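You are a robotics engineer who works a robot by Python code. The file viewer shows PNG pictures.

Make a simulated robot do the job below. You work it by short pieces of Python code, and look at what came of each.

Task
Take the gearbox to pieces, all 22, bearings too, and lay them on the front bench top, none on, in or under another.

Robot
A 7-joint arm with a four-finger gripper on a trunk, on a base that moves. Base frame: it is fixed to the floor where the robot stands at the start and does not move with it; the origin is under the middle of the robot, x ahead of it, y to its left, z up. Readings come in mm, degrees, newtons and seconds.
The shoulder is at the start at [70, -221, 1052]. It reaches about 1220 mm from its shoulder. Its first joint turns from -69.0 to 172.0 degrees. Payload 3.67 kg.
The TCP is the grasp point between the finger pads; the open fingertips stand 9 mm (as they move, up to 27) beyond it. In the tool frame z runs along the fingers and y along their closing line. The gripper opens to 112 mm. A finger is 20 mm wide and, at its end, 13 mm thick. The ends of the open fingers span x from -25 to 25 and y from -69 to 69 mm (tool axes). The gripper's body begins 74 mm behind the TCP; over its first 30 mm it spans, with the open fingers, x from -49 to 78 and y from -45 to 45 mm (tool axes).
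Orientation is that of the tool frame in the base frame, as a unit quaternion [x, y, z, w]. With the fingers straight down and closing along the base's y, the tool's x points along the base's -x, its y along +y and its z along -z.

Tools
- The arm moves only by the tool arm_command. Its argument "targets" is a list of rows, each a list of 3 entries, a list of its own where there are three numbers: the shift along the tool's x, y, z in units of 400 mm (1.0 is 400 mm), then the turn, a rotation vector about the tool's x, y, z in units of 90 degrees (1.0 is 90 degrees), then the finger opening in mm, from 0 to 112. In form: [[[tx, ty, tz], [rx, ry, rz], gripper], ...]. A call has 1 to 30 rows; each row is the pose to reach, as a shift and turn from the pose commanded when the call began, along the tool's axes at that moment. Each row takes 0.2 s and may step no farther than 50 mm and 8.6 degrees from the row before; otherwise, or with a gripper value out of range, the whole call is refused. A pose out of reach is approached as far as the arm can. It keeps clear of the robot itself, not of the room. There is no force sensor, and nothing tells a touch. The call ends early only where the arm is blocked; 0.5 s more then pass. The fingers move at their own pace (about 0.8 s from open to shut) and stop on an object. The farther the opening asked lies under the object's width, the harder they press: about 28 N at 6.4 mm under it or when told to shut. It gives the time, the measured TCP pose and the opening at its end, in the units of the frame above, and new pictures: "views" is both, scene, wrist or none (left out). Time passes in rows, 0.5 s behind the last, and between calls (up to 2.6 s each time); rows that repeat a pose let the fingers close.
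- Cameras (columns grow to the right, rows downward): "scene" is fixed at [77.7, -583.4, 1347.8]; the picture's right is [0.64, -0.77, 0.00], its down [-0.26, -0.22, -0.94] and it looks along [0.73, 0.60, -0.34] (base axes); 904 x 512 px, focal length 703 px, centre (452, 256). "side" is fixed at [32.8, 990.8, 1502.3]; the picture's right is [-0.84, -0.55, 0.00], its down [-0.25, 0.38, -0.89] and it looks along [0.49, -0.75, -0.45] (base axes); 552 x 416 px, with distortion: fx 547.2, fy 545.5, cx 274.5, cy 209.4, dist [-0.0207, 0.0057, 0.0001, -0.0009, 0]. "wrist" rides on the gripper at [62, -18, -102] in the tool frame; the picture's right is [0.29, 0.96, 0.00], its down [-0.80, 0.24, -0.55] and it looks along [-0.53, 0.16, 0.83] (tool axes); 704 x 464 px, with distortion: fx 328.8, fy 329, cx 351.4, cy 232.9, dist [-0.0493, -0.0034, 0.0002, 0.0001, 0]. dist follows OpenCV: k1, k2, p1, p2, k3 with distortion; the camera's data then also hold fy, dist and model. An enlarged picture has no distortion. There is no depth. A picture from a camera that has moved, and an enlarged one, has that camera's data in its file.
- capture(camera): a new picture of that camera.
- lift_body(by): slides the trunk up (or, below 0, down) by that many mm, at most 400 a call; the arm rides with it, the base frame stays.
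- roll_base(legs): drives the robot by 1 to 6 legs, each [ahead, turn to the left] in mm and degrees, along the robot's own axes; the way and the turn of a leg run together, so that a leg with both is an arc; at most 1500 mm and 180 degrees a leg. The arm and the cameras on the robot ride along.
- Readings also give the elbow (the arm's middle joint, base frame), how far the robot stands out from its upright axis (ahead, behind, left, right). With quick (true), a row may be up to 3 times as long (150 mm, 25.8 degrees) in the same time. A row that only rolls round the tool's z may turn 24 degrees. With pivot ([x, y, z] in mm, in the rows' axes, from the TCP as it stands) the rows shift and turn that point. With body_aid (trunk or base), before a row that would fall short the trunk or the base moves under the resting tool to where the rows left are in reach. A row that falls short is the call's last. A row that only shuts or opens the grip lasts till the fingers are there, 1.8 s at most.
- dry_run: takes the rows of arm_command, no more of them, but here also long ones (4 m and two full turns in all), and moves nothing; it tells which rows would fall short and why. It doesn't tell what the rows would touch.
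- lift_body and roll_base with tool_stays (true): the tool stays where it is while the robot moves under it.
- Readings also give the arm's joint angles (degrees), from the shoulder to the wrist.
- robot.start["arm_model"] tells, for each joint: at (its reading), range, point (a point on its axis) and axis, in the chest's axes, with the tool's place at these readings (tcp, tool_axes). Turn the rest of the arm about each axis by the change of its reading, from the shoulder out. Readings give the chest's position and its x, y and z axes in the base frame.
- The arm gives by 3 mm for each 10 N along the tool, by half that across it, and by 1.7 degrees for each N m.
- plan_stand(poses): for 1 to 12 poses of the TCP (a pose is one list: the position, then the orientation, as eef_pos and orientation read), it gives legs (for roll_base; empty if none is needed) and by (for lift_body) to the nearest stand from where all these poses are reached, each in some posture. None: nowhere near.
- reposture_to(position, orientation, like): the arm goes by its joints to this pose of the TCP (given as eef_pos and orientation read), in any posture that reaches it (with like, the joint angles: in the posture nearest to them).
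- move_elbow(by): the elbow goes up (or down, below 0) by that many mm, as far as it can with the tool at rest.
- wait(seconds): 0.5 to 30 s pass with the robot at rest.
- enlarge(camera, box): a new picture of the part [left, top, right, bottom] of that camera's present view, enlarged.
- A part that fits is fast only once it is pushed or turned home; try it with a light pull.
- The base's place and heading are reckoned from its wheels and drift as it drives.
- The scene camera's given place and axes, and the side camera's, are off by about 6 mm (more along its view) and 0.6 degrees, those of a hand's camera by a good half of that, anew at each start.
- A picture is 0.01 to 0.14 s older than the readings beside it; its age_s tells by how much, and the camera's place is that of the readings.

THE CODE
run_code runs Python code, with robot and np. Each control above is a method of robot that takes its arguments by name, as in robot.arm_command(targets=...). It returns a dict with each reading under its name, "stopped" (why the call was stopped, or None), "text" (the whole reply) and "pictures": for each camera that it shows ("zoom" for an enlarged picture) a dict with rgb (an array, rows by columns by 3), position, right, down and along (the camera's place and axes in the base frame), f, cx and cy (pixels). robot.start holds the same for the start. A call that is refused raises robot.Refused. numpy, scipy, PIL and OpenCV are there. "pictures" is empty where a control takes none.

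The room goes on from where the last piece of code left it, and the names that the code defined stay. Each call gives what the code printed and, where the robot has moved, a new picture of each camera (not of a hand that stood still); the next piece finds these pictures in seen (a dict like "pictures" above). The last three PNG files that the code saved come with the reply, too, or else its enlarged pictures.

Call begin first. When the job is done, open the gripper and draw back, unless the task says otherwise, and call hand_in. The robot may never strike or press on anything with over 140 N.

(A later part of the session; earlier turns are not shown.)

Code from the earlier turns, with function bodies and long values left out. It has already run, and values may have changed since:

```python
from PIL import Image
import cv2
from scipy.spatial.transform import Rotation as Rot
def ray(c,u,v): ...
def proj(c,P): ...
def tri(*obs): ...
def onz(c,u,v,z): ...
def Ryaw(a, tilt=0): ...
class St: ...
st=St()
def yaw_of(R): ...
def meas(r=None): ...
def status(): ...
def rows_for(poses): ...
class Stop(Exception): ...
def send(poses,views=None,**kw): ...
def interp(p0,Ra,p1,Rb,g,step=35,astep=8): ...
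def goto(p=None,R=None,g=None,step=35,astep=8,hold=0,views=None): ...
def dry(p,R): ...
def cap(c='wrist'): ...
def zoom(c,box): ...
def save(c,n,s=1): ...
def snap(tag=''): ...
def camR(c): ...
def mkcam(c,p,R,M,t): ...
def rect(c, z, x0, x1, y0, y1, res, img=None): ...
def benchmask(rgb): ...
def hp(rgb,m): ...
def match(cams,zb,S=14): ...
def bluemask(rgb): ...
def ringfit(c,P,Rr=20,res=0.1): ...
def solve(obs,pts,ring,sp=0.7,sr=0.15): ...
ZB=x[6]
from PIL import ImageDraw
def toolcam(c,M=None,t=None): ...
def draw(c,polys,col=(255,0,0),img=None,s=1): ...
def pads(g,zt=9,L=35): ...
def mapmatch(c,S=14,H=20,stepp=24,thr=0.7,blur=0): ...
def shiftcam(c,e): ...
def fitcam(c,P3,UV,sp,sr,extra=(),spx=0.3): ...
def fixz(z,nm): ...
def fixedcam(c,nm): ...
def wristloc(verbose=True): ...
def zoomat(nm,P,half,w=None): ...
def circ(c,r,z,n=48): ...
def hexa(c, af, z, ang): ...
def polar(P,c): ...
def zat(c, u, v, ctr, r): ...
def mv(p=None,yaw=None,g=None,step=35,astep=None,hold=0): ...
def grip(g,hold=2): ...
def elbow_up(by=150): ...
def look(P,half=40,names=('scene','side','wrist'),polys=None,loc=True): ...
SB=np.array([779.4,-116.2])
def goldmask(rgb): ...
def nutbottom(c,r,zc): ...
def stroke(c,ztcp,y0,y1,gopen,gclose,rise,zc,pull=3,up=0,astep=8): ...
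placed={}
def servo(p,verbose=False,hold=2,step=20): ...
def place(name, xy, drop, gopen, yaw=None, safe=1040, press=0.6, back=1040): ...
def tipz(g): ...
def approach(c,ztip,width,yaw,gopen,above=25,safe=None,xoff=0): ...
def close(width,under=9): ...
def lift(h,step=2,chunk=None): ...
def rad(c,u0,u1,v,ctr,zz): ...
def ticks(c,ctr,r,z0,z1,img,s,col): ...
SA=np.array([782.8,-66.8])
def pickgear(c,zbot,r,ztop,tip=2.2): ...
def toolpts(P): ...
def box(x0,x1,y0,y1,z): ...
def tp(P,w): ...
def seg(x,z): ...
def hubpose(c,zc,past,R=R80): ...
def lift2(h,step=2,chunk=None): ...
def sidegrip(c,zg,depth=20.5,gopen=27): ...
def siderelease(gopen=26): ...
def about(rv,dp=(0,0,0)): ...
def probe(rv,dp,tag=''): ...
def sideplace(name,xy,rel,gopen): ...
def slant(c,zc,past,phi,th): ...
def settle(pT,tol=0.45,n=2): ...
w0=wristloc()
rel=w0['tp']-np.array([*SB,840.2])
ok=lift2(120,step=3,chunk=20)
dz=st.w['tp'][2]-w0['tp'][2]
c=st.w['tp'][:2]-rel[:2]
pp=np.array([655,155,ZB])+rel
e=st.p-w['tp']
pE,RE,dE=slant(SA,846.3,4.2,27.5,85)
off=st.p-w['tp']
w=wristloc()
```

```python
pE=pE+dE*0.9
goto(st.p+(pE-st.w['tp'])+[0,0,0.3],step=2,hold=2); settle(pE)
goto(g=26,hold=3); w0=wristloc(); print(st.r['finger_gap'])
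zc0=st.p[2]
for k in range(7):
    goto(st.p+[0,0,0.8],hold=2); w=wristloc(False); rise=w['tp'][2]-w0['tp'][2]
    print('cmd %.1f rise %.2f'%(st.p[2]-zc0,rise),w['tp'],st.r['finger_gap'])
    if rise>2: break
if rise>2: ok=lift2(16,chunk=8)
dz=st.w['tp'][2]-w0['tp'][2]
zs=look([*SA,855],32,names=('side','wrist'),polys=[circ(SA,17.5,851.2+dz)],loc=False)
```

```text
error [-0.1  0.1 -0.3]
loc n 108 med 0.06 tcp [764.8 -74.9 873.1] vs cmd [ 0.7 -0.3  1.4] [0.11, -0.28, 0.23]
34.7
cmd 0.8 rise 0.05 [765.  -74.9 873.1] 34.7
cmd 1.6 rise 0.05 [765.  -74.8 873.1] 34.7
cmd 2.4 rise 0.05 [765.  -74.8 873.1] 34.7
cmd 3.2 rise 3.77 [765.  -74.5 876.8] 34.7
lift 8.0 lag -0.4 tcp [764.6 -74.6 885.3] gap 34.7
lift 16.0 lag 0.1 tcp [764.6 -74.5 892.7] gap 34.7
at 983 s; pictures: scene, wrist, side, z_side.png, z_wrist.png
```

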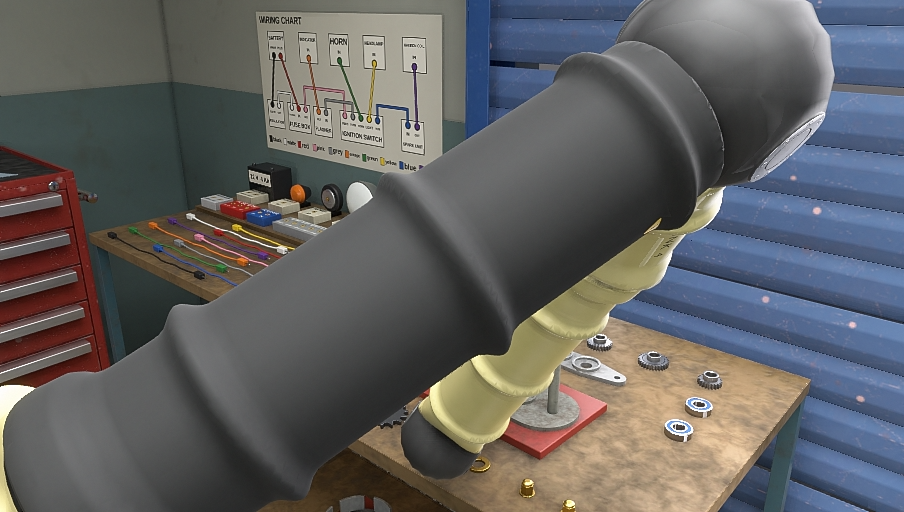

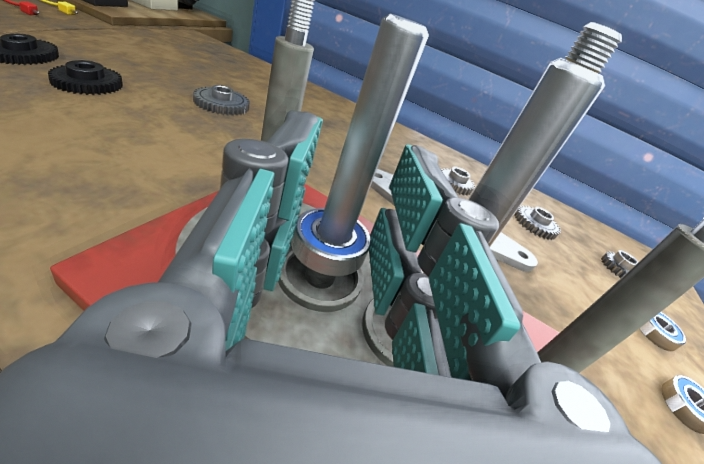

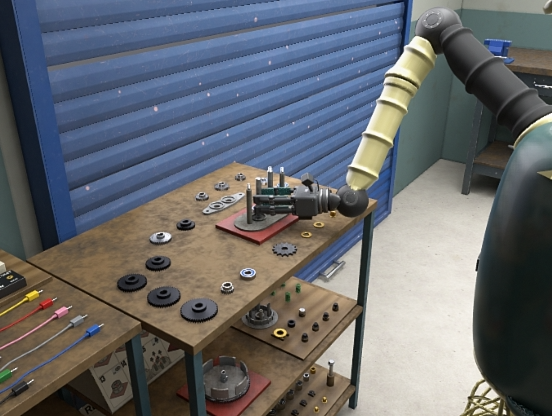

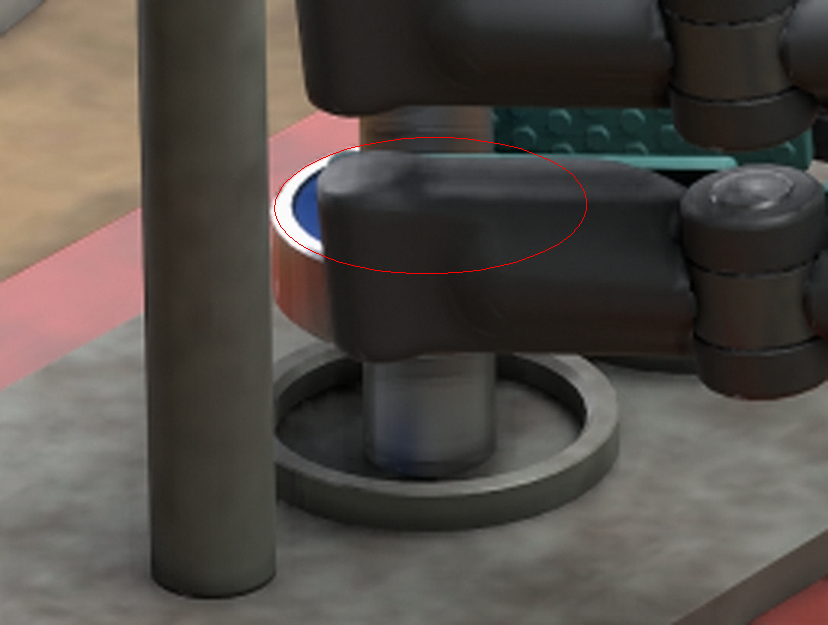

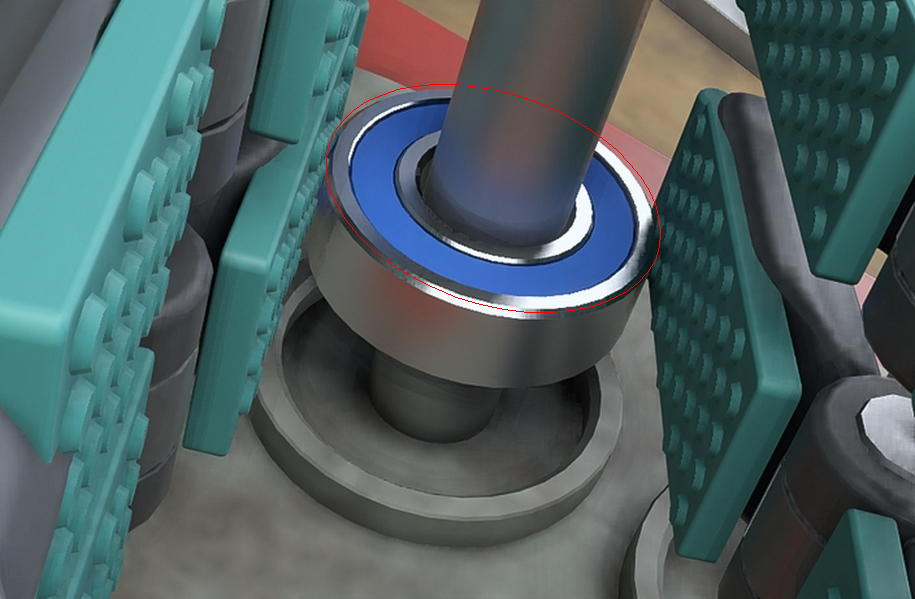

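```python
rel=w0['tp']-np.array([*SA,840.2])
ok=lift2(120,step=3,chunk=20)
if ok:
    Q=Rot.from_euler('z',-24,degrees=True); rel=Q.apply(rel)
    goto(st.p+[-50,0,5],step=12); goto(R=Q*st.R,astep=5,hold=1)
    save(sideplace('bearing4',(655,90),rel,44),'a.png',1.2)
    goto([700,-90,1000],Ryaw(-183.9,50),g=70,hold=2); print(elbow_up(200))
    zs=look([*((SA+SB)/2),845],32,names=('scene','wrist'))
```

```text
lift 20.0 lag -0.1 tcp [764.7 -74.5 912.8] gap 34.7
lift 40.0 lag 0.8 tcp [764.8 -74.5 931.9] gap 34.7
lift 60.0 lag -0.0 tcp [764.9 -74.5 952.7] gap 34.7
lift 80.0 lag 0.4 tcp [764.9 -74.7 972.3] gap 34.7
lift 100.0 lag 0.0 tcp [765.4 -74.4 992.6] gap 34.7
lift 120.0 lag -0.3 tcp [ 765.7  -74.6 1013. ] gap 34.7
loc n 126 med 0.07 tcp [635.9  91.1 864.9] vs cmd [0.6 1.2 1.9] [0.25, 0.11, 0.1]
loc n 122 med 0.08 tcp [636.3  89.8 853.9] vs cmd [ 1.  -0.1  3.3] [0.25, 0.13, 0.11]
bearing4 gap 34.7 set-down error [ 1.  -0.1  0.9]
[278.7, -207.4, 1534.8]
loc n 120 med 0.07 tcp [ 700.2  -89.9 1002.7] vs cmd [0.2 0.1 2.7] [0.22, -0.14, 0.09]
at 1014 s; pictures: scene, wrist, side, a.png, z_scene.png, z_wrist.png
```

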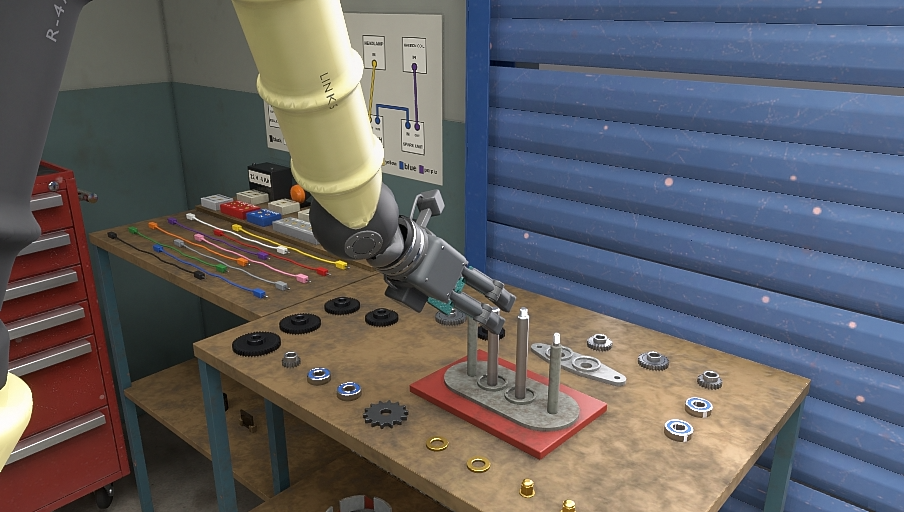

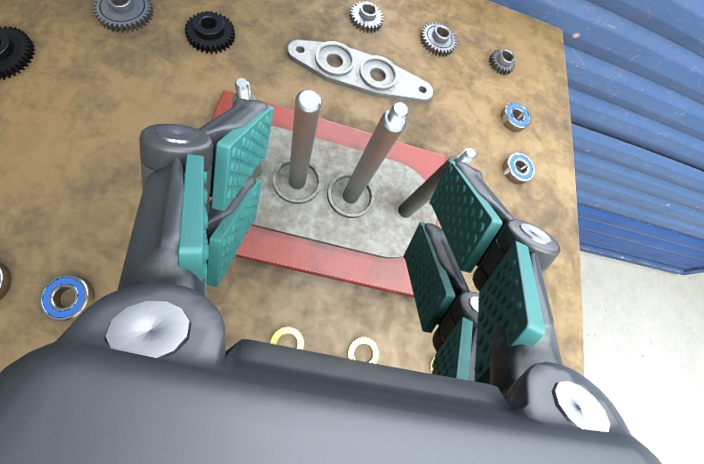

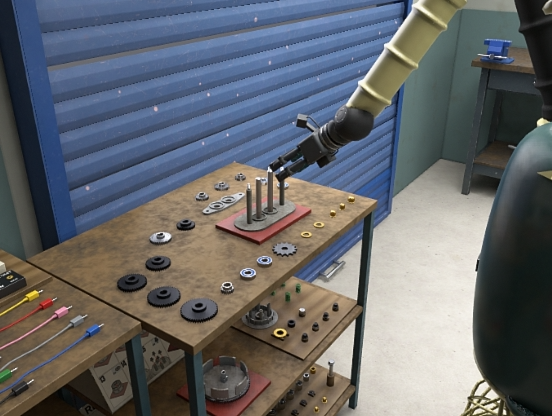

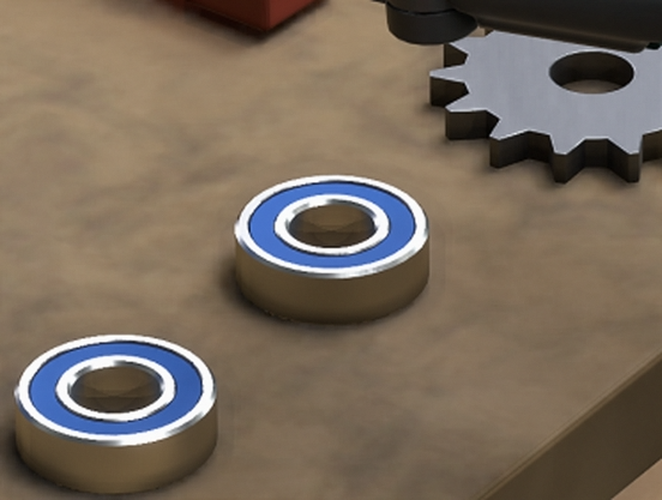

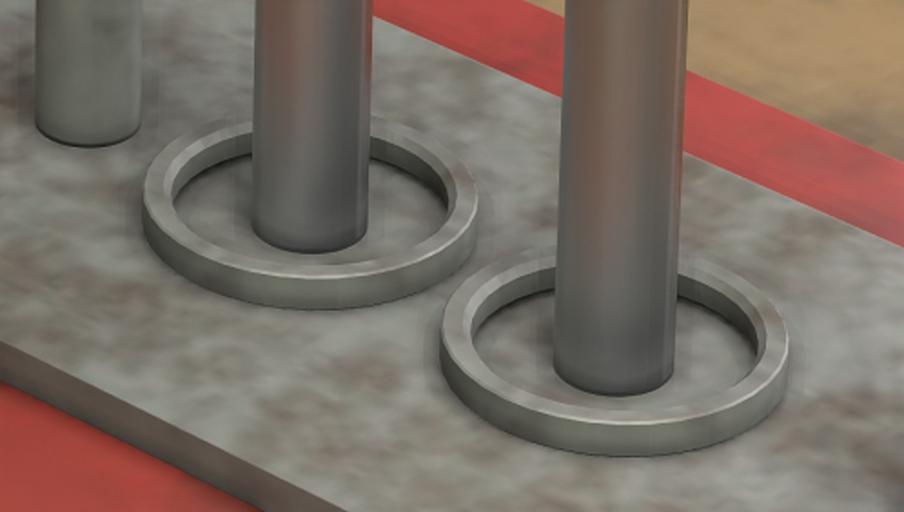

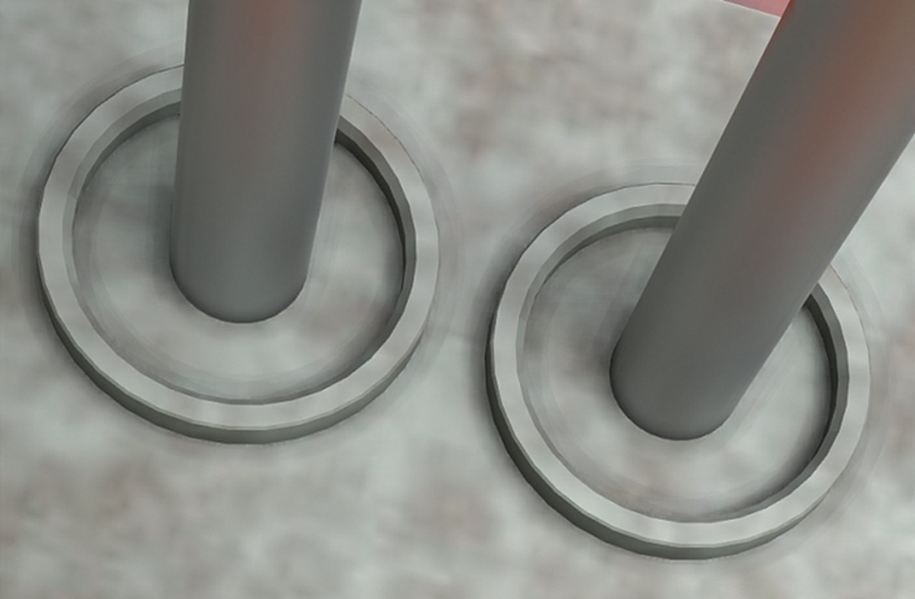

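```python
goto([640,120,1100],Ryaw(-183.9,20),g=100,hold=1); print(elbow_up(200))
def tile(nm,cam,half,zc=6,sz=300):
    z=zoomat(cam,[*placed[nm],ZB+zc],half); u,v=proj(z,[*placed[nm],ZB+zc])[0]; H,W=z['rgb'].shape[:2]
    u0=int(np.clip(u-H*0.66,0,W-H*1.32)); im=Image.fromarray(z['rgb'][:,u0:u0+int(H*1.32)]).resize((int(sz*1.32),sz),Image.LANCZOS)
    ImageDraw.Draw(im).text((5,5),nm,fill=(255,255,0)); return np.array(im)
A=[tile('sprocket','scene',26),tile('washerA','scene',13,2),tile('washerB','scene',13,2),tile('nutL','scene',14,8),
   tile('nutC','side',16,8),tile('nutR','side',14,8),tile('bearing1','scene',17),tile('bearing2','scene',17),
   tile('L2','scene',17,8),tile('L3','scene',19,8),tile('L4','scene',21,8),tile('L5','side',25,8)]
save(np.vstack([np.hstack(A[0:4]),np.hstack(A[4:8]),np.hstack(A[8:12])]),'a.png')
B=[tile(n,'side',h,8) for n,h in(('D1',32),('D2',30),('D3',28),('D4',26),('D5',24),('plate',50))]
save(np.vstack([np.hstack(B[0:3]),np.hstack(B[3:6])]),'b.png')
save(zoomat('scene',[781,-99,885],100),'c.png',1.5)
```

```text
[246.0, -151.1, 1545.7]
at 1017 s; pictures: scene, wrist, side, a.png, b.png, c.png
```

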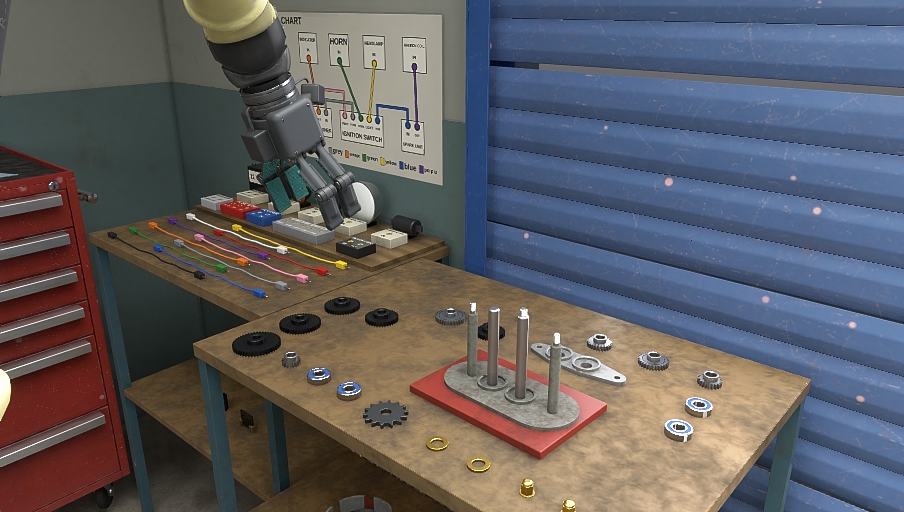

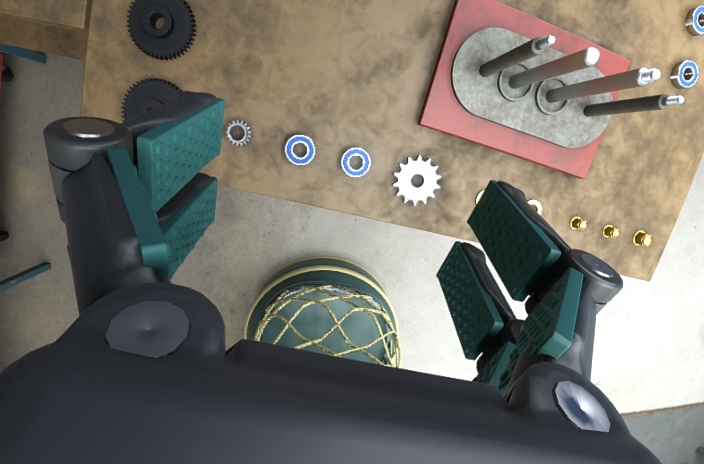

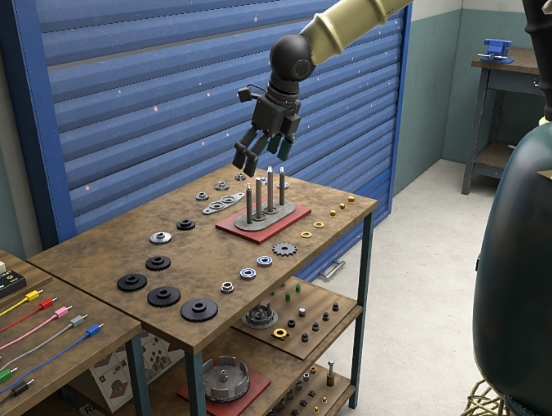

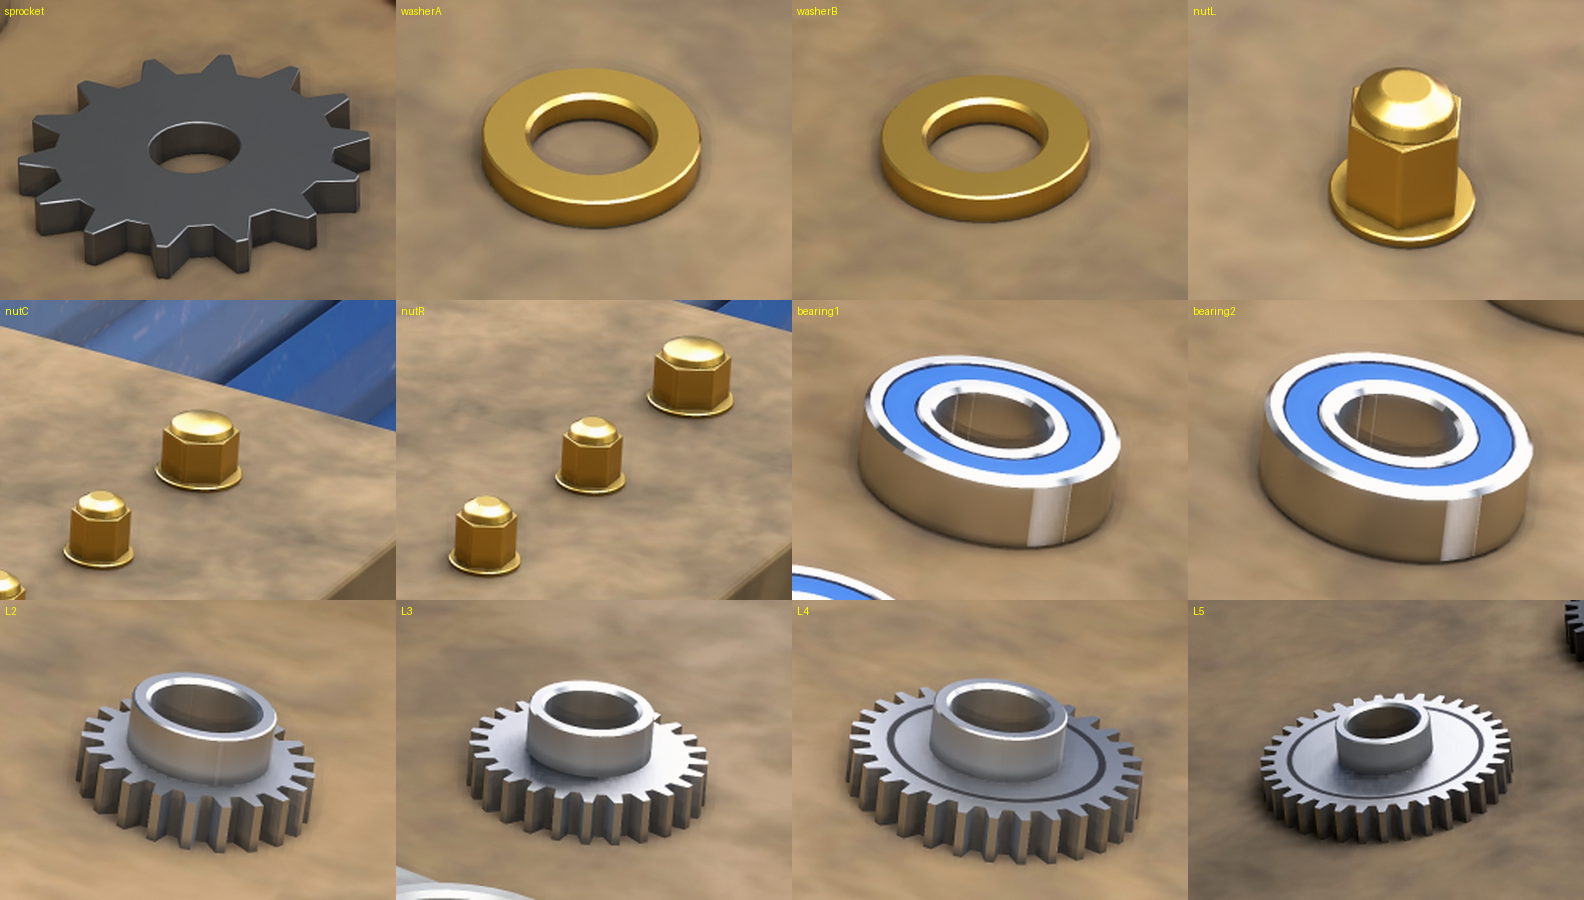

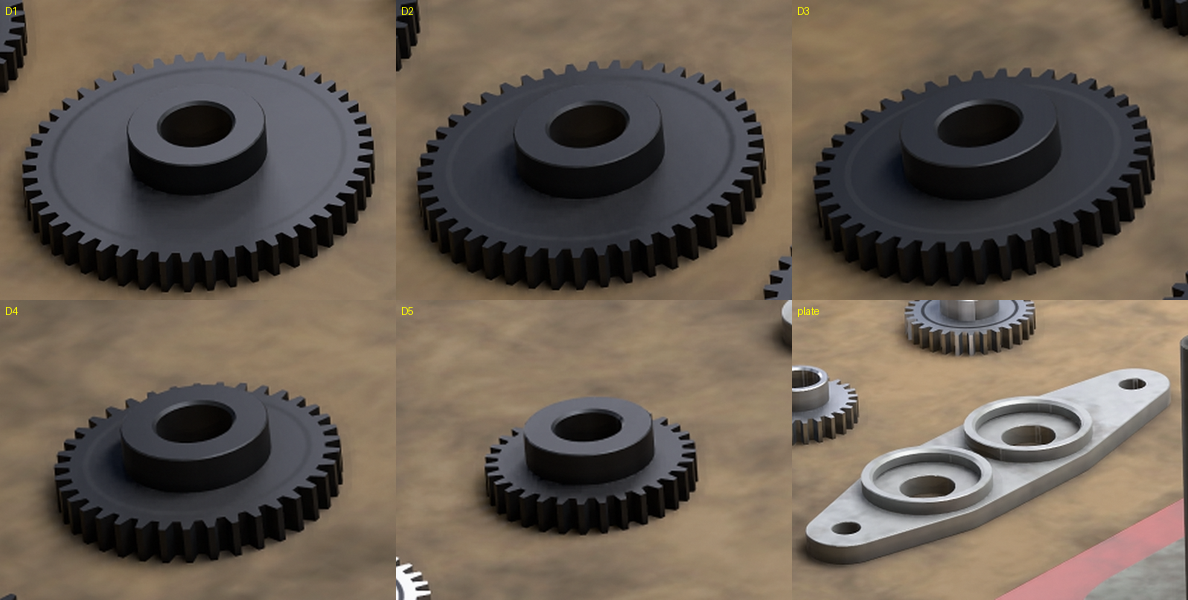

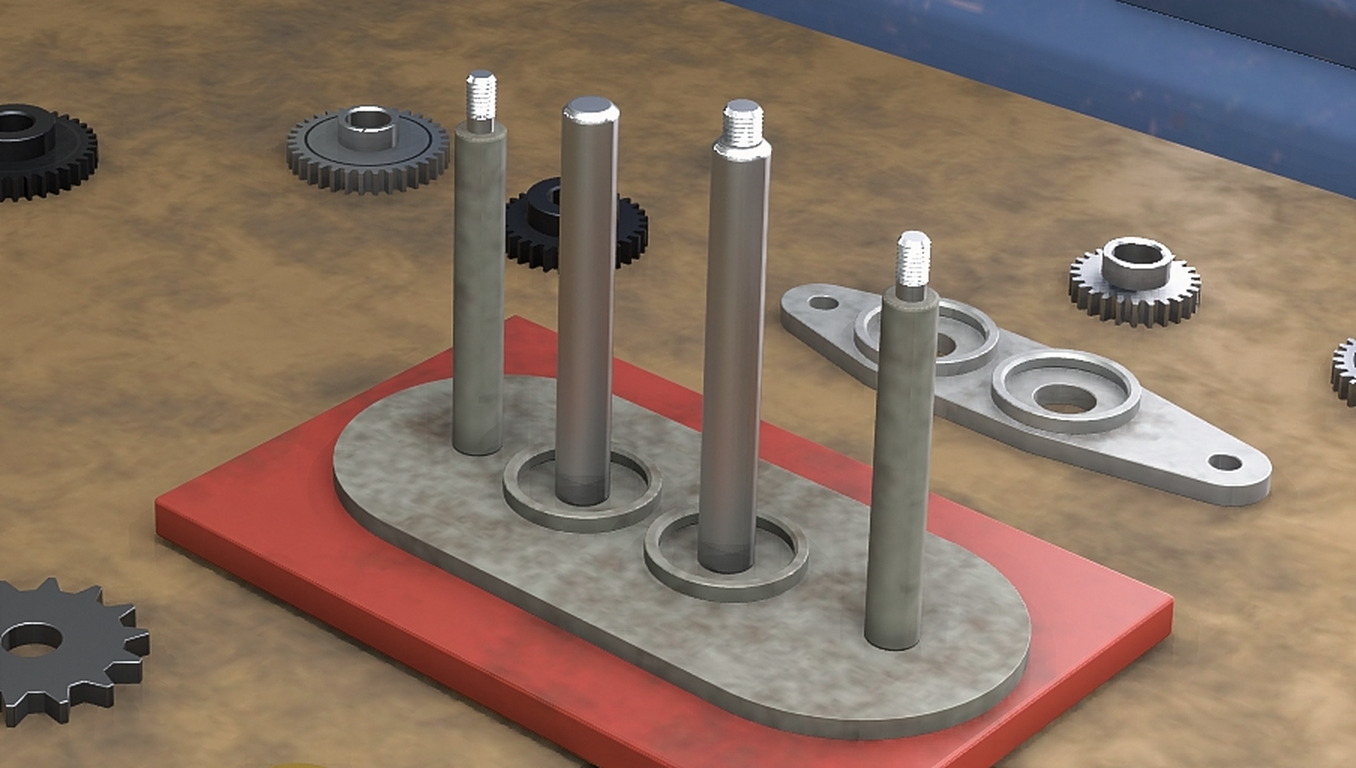

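```python
goto([720,-60,1060],Ryaw(-183.9),g=26); st.yaw=-183.9
mv([*SB,1040],yaw=-93.9)
def pulltest(c,ztip,maxlag):
    approach(c,ztip,11.2,-93.9,26,above=55)
    g=close(11.2); w0=st.w; z0=st.p[2]; free=False
    while st.p[2]-z0<maxlag-0.1:
        mv(st.p+[0,0,min(2.2,maxlag-(st.p[2]-z0))],hold=2); w=wristloc(False); rise=w['tp'][2]-w0['tp'][2]
        print('cmd %.1f rise %.2f'%(st.p[2]-z0,rise),st.r['finger_gap'])
        if rise>2: free=True; break
    z=zoomat('side',[781,-99,890],90)
    if not free:
        mv([st.p[0],st.p[1],z0],step=3,hold=1); grip(26,hold=1); mv([st.p[0],st.p[1],1030],step=15)
    return free,z
free,z=pulltest(SB,925,11); save(z,'a.png',1.4)
if not free:
    free,z=pulltest(SA,920,11); save(z,'b.png',1.4)
print(free)
```

```text
at [ 779.7 -116.1  950.8] aim [ 779.4 -116.2  950.8]
closed gap 10.5 tcp [ 779.5 -115.9  950.6]
cmd 2.2 rise -0.03 10.5
cmd 4.4 rise -0.10 10.5
cmd 6.6 rise -0.01 10.5
cmd 8.8 rise 0.39 10.5
cmd 11.0 rise 2.04 10.5
True
at 1031 s; pictures: scene, wrist, side, a.png
```

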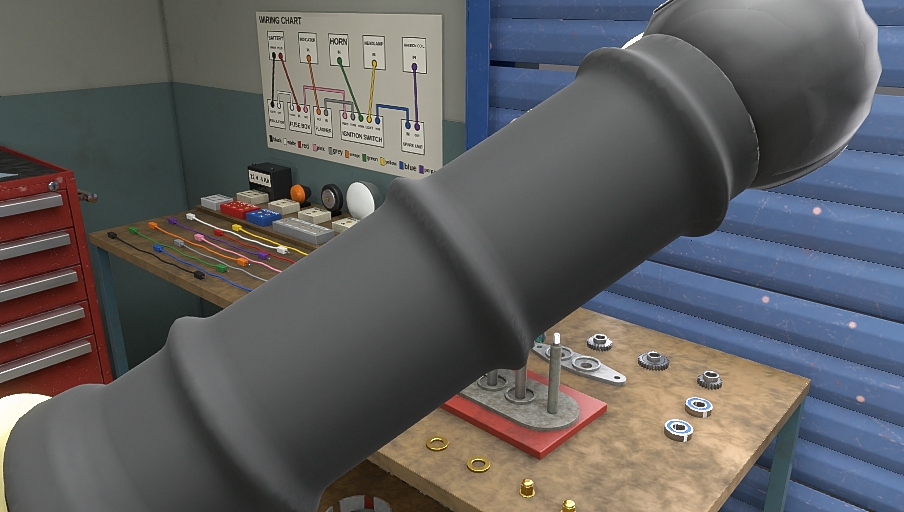

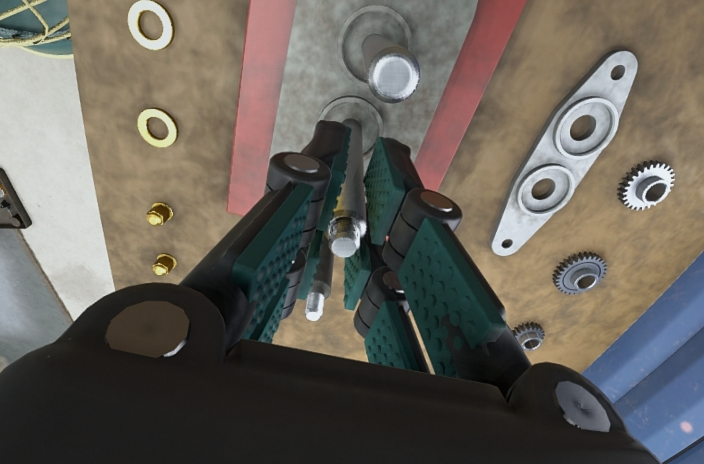

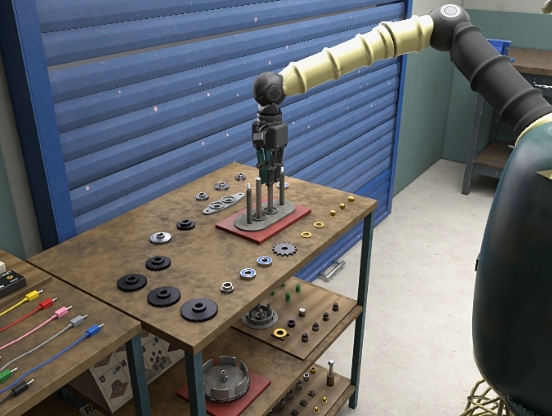

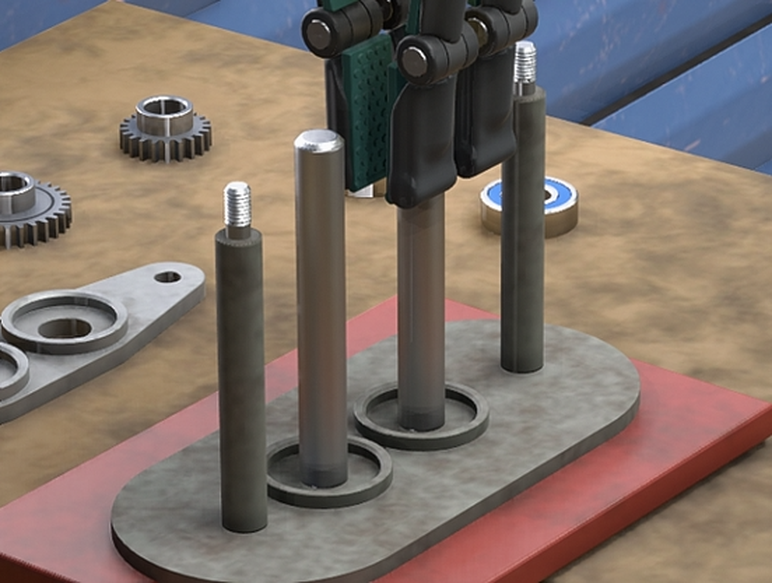

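```python
def gray(z): return cv2.cvtColor(z['rgb'],cv2.COLOR_RGB2GRAY).astype(np.float32)
boxS=[440,372,610,460]; boxD=[215,185,315,245]
a1=zoom('scene',boxS); b1=zoom('side',boxD); c1=zoom('wrist',[280,160,420,300]); t1=wristloc()['tp']
mv(st.p-[0,0,9],step=3,hold=2)
a2=zoom('scene',boxS); b2=zoom('side',boxD); c2=zoom('wrist',[280,160,420,300]); t2=wristloc()['tp']
d=lambda p,q:np.clip(np.abs(p['rgb'].astype(int)-q['rgb'].astype(int))*4,0,255).astype(np.uint8)
save(np.hstack([b1['rgb'],b2['rgb'],d(b1,b2)]),'a.png'); save(np.hstack([a1['rgb'],d(a1,a2)]),'b.png',0.8)
zq=zoomat('wrist',[*SB,962],22); draw(zq,[circ(SB,4,970),circ(SB,7.5,958)],s=1.2).save('c.png')
```

```text
loc n 24 med 0.11 tcp [ 779.5 -116.   952.6] vs cmd [ 1.8  1.4 -7.5] [0.22, 0.25, -0.19]
loc n 26 med 0.12 tcp [ 779.4 -116.1  953. ] vs cmd [1.6 1.3 1.9] [0.32, -0.04, -0.18]
at 1032 s; pictures: scene, wrist, side, a.png, b.png, c.png
```

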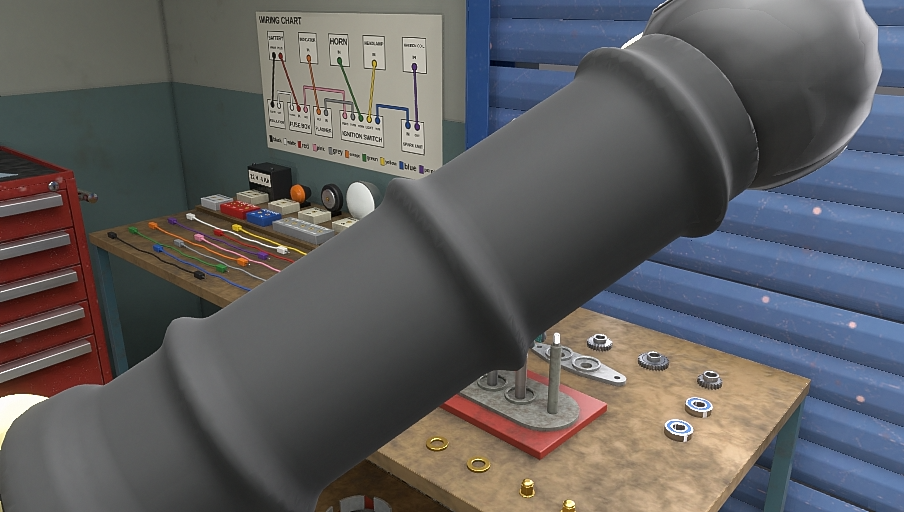

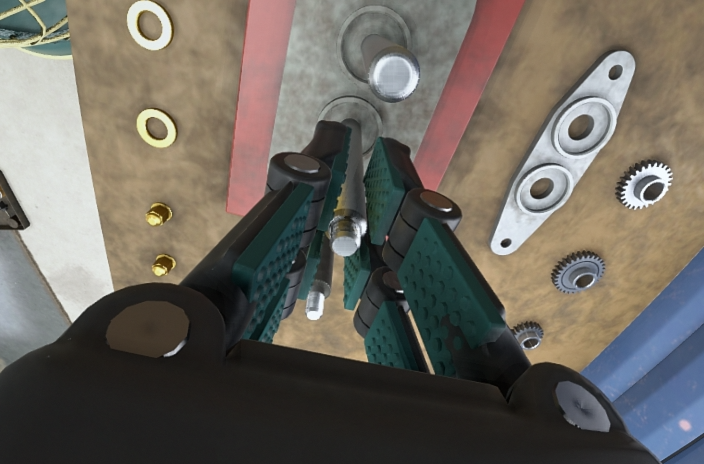

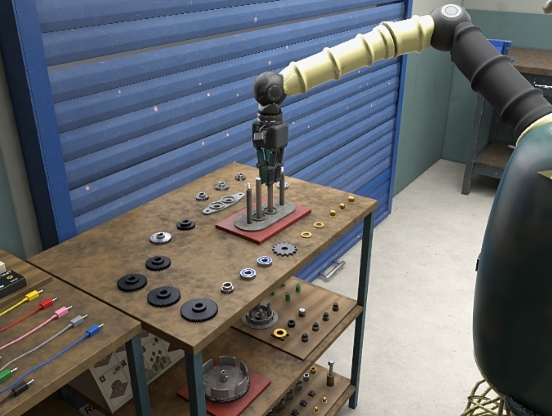

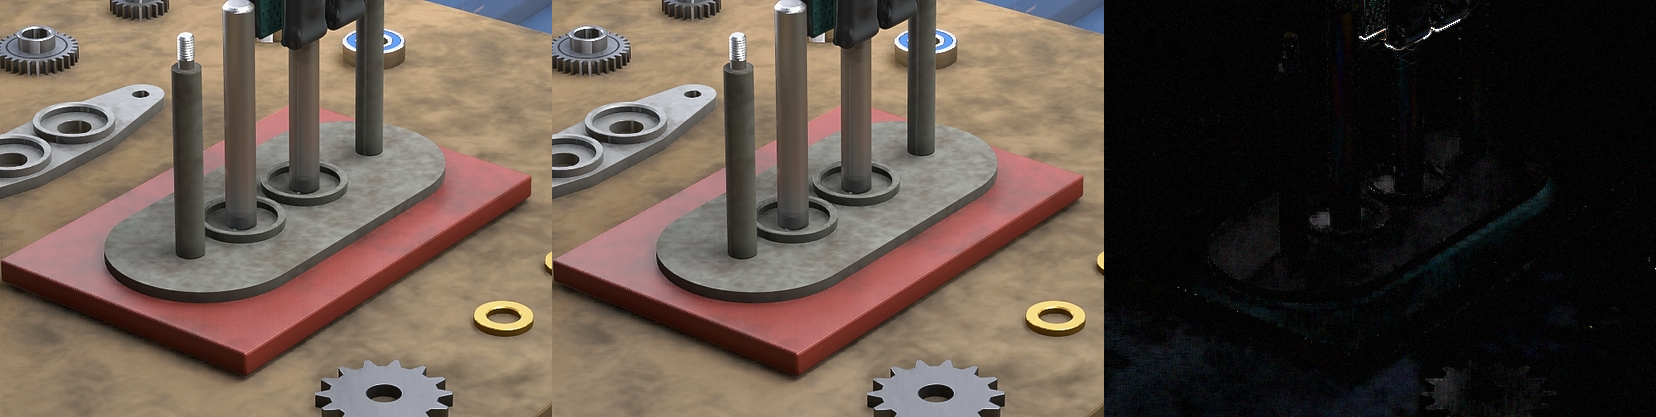

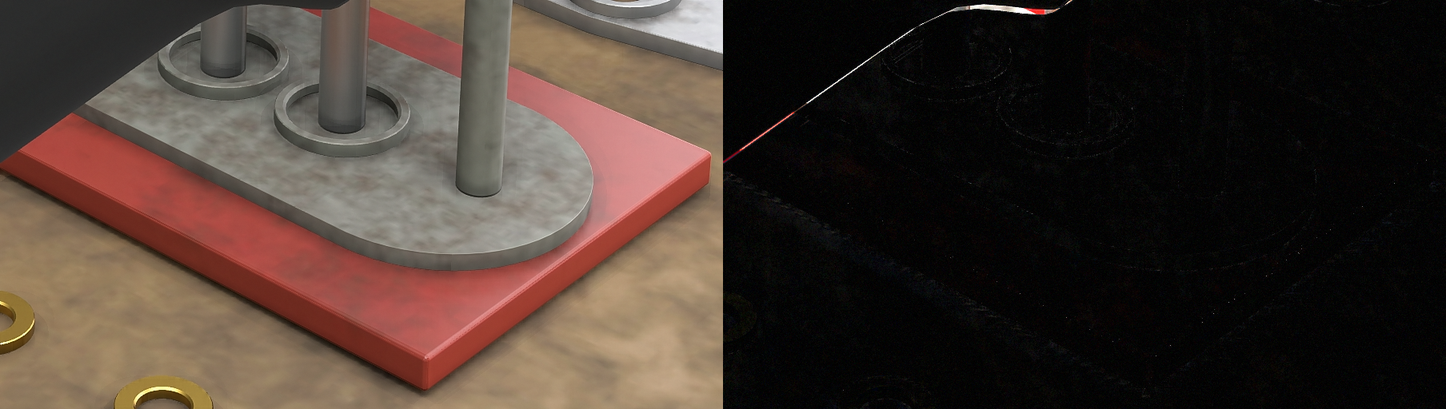

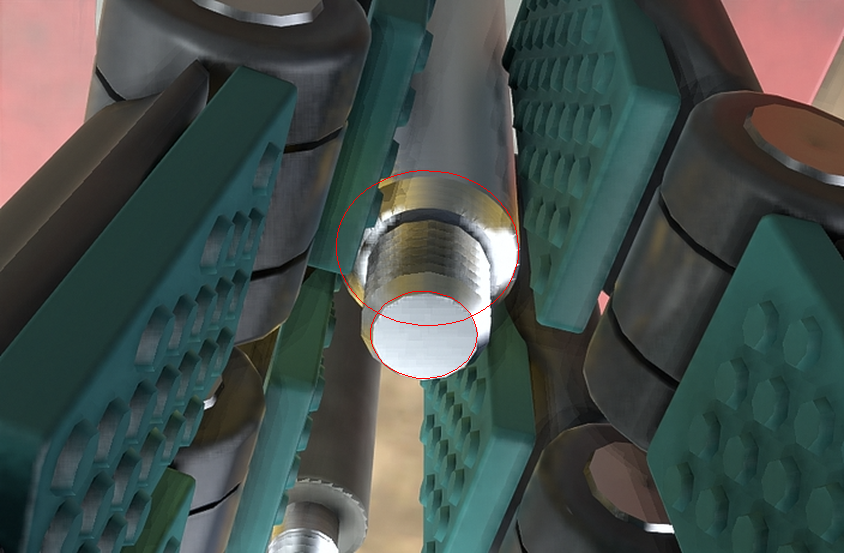

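```python
grip(26,hold=1); mv([st.p[0],st.p[1],1030],step=15)
free,z=pulltest(SA,920,8.8); print(free)
draw(z,[circ(SA,5.5,955.3),circ(SA,7.5,840.2)],s=1.4).save('a.png')
```

```text
at [783.8 -66.7 944.8] aim [782.8 -66.8 945.8]
closed gap 10.6 tcp [782.4 -66.7 945.1]
cmd 2.2 rise 0.02 10.6
cmd 4.4 rise 0.06 10.6
cmd 6.6 rise 0.11 10.6
cmd 8.8 rise 0.72 10.6
False
at 1047 s; pictures: scene, wrist, side, a.png
```

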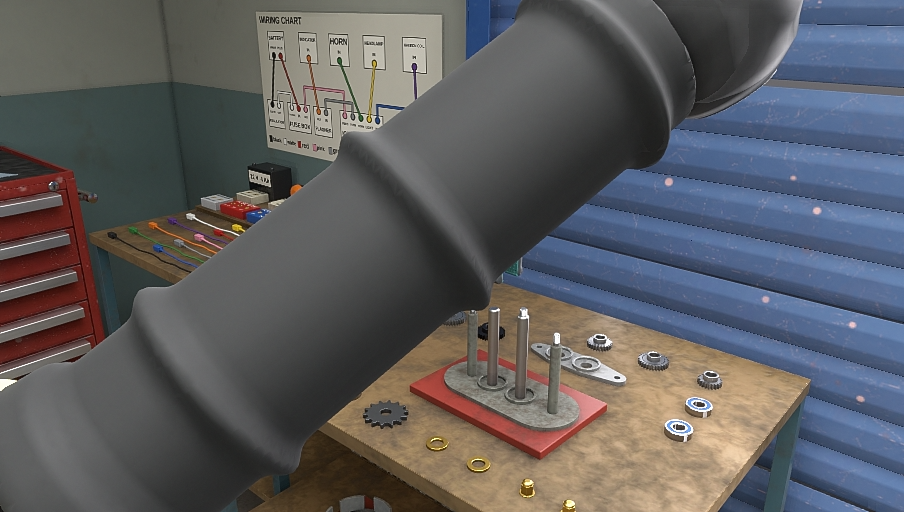

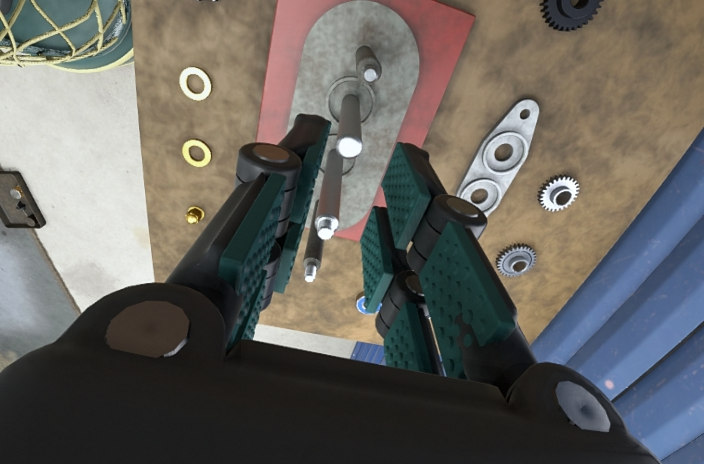

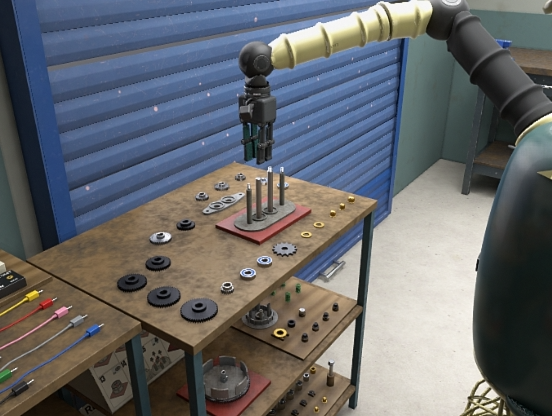

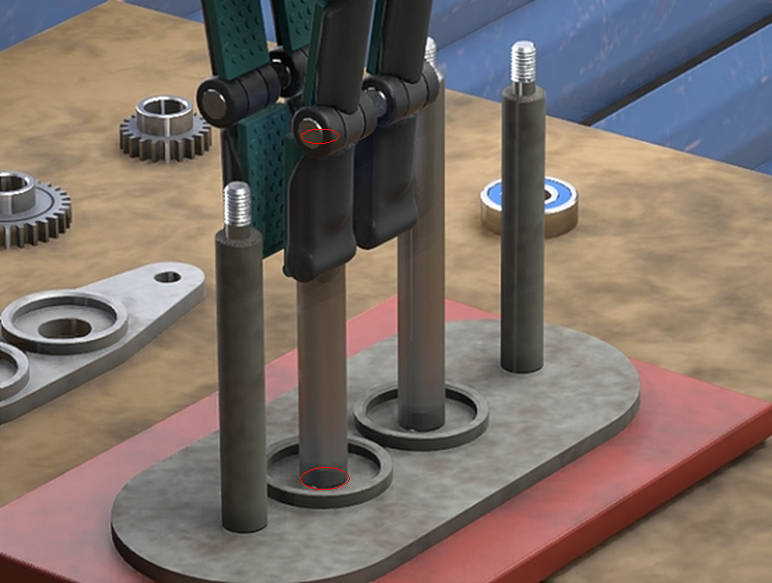

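```python
mv([760,-60,1120],g=112); mv(yaw=0)
shots=[]
for p in ([800,-200,1150],[800,170,1150]):
    goto(p,Ryaw(0,15),hold=2); shots.append(wristloc(False))
goto([600,200,1220],Ryaw(0),hold=1); st.yaw=0; goto([520,360,1260],hold=2); r=robot.wait(seconds=3); st.r=r; print(r['text'])
sd=fixedcam(cap('side'),'side'); sc=fixedcam(cap('scene'),'scene')
ims=[]
for c in shots:
    im=Image.fromarray(c['rgb']).resize((1056,696),Image.LANCZOS); dr=ImageDraw.Draw(im)
    for n,xy in placed.items():
        u,v=proj(c,[*xy,ZB+5])[0]*1.5
        if 0<u<1056 and 0<v<696: dr.text((u-10,v-5),n,fill=(255,0,0))
    ims.append(np.array(im)[:560])
save(np.vstack(ims),'a.png')
save(zoom('side',[100,160,380,340]),'b.png',2.2)
names=list(placed); print(len(names),names)
```

```text
clock: 1061.9
eef_pos: [520.5, 358.5, 1261.6]
orientation: [0.001, 1.0, -0.001, 0.0]
finger_gap: 111.7
joint angles: [138.8, -8.8, 83.1, 72.6, 140.2, 92.3, -100.6]
elbow: [409.1, -107.5, 1438.7]
trunk travel left (down, up): [-504.0, 336.0]
robot x, y, heading: [2.5, 3.5, -0.1]
stands out: [570.0, 280.0, 437.0, 300.0]
chest position: [0.7, -0.2, 1056.4]
chest axes: [[1.0, 0.0, -0.0002], [0.0, 1.0, 0.0], [0.0002, 0.0, 1.0]]
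21 ['nutC', 'sprocket', 'bearing1', 'bearing2', 'nutR', 'nutL', 'plate', 'washerA', 'washerB', 'D5', 'L5', 'D4', 'L4', 'D3', 'L3', 'D2', 'L2', 'D1', 'L1', 'bearing3', 'bearing4']
at 1062 s; pictures: scene, wrist, side, a.png, b.png
```

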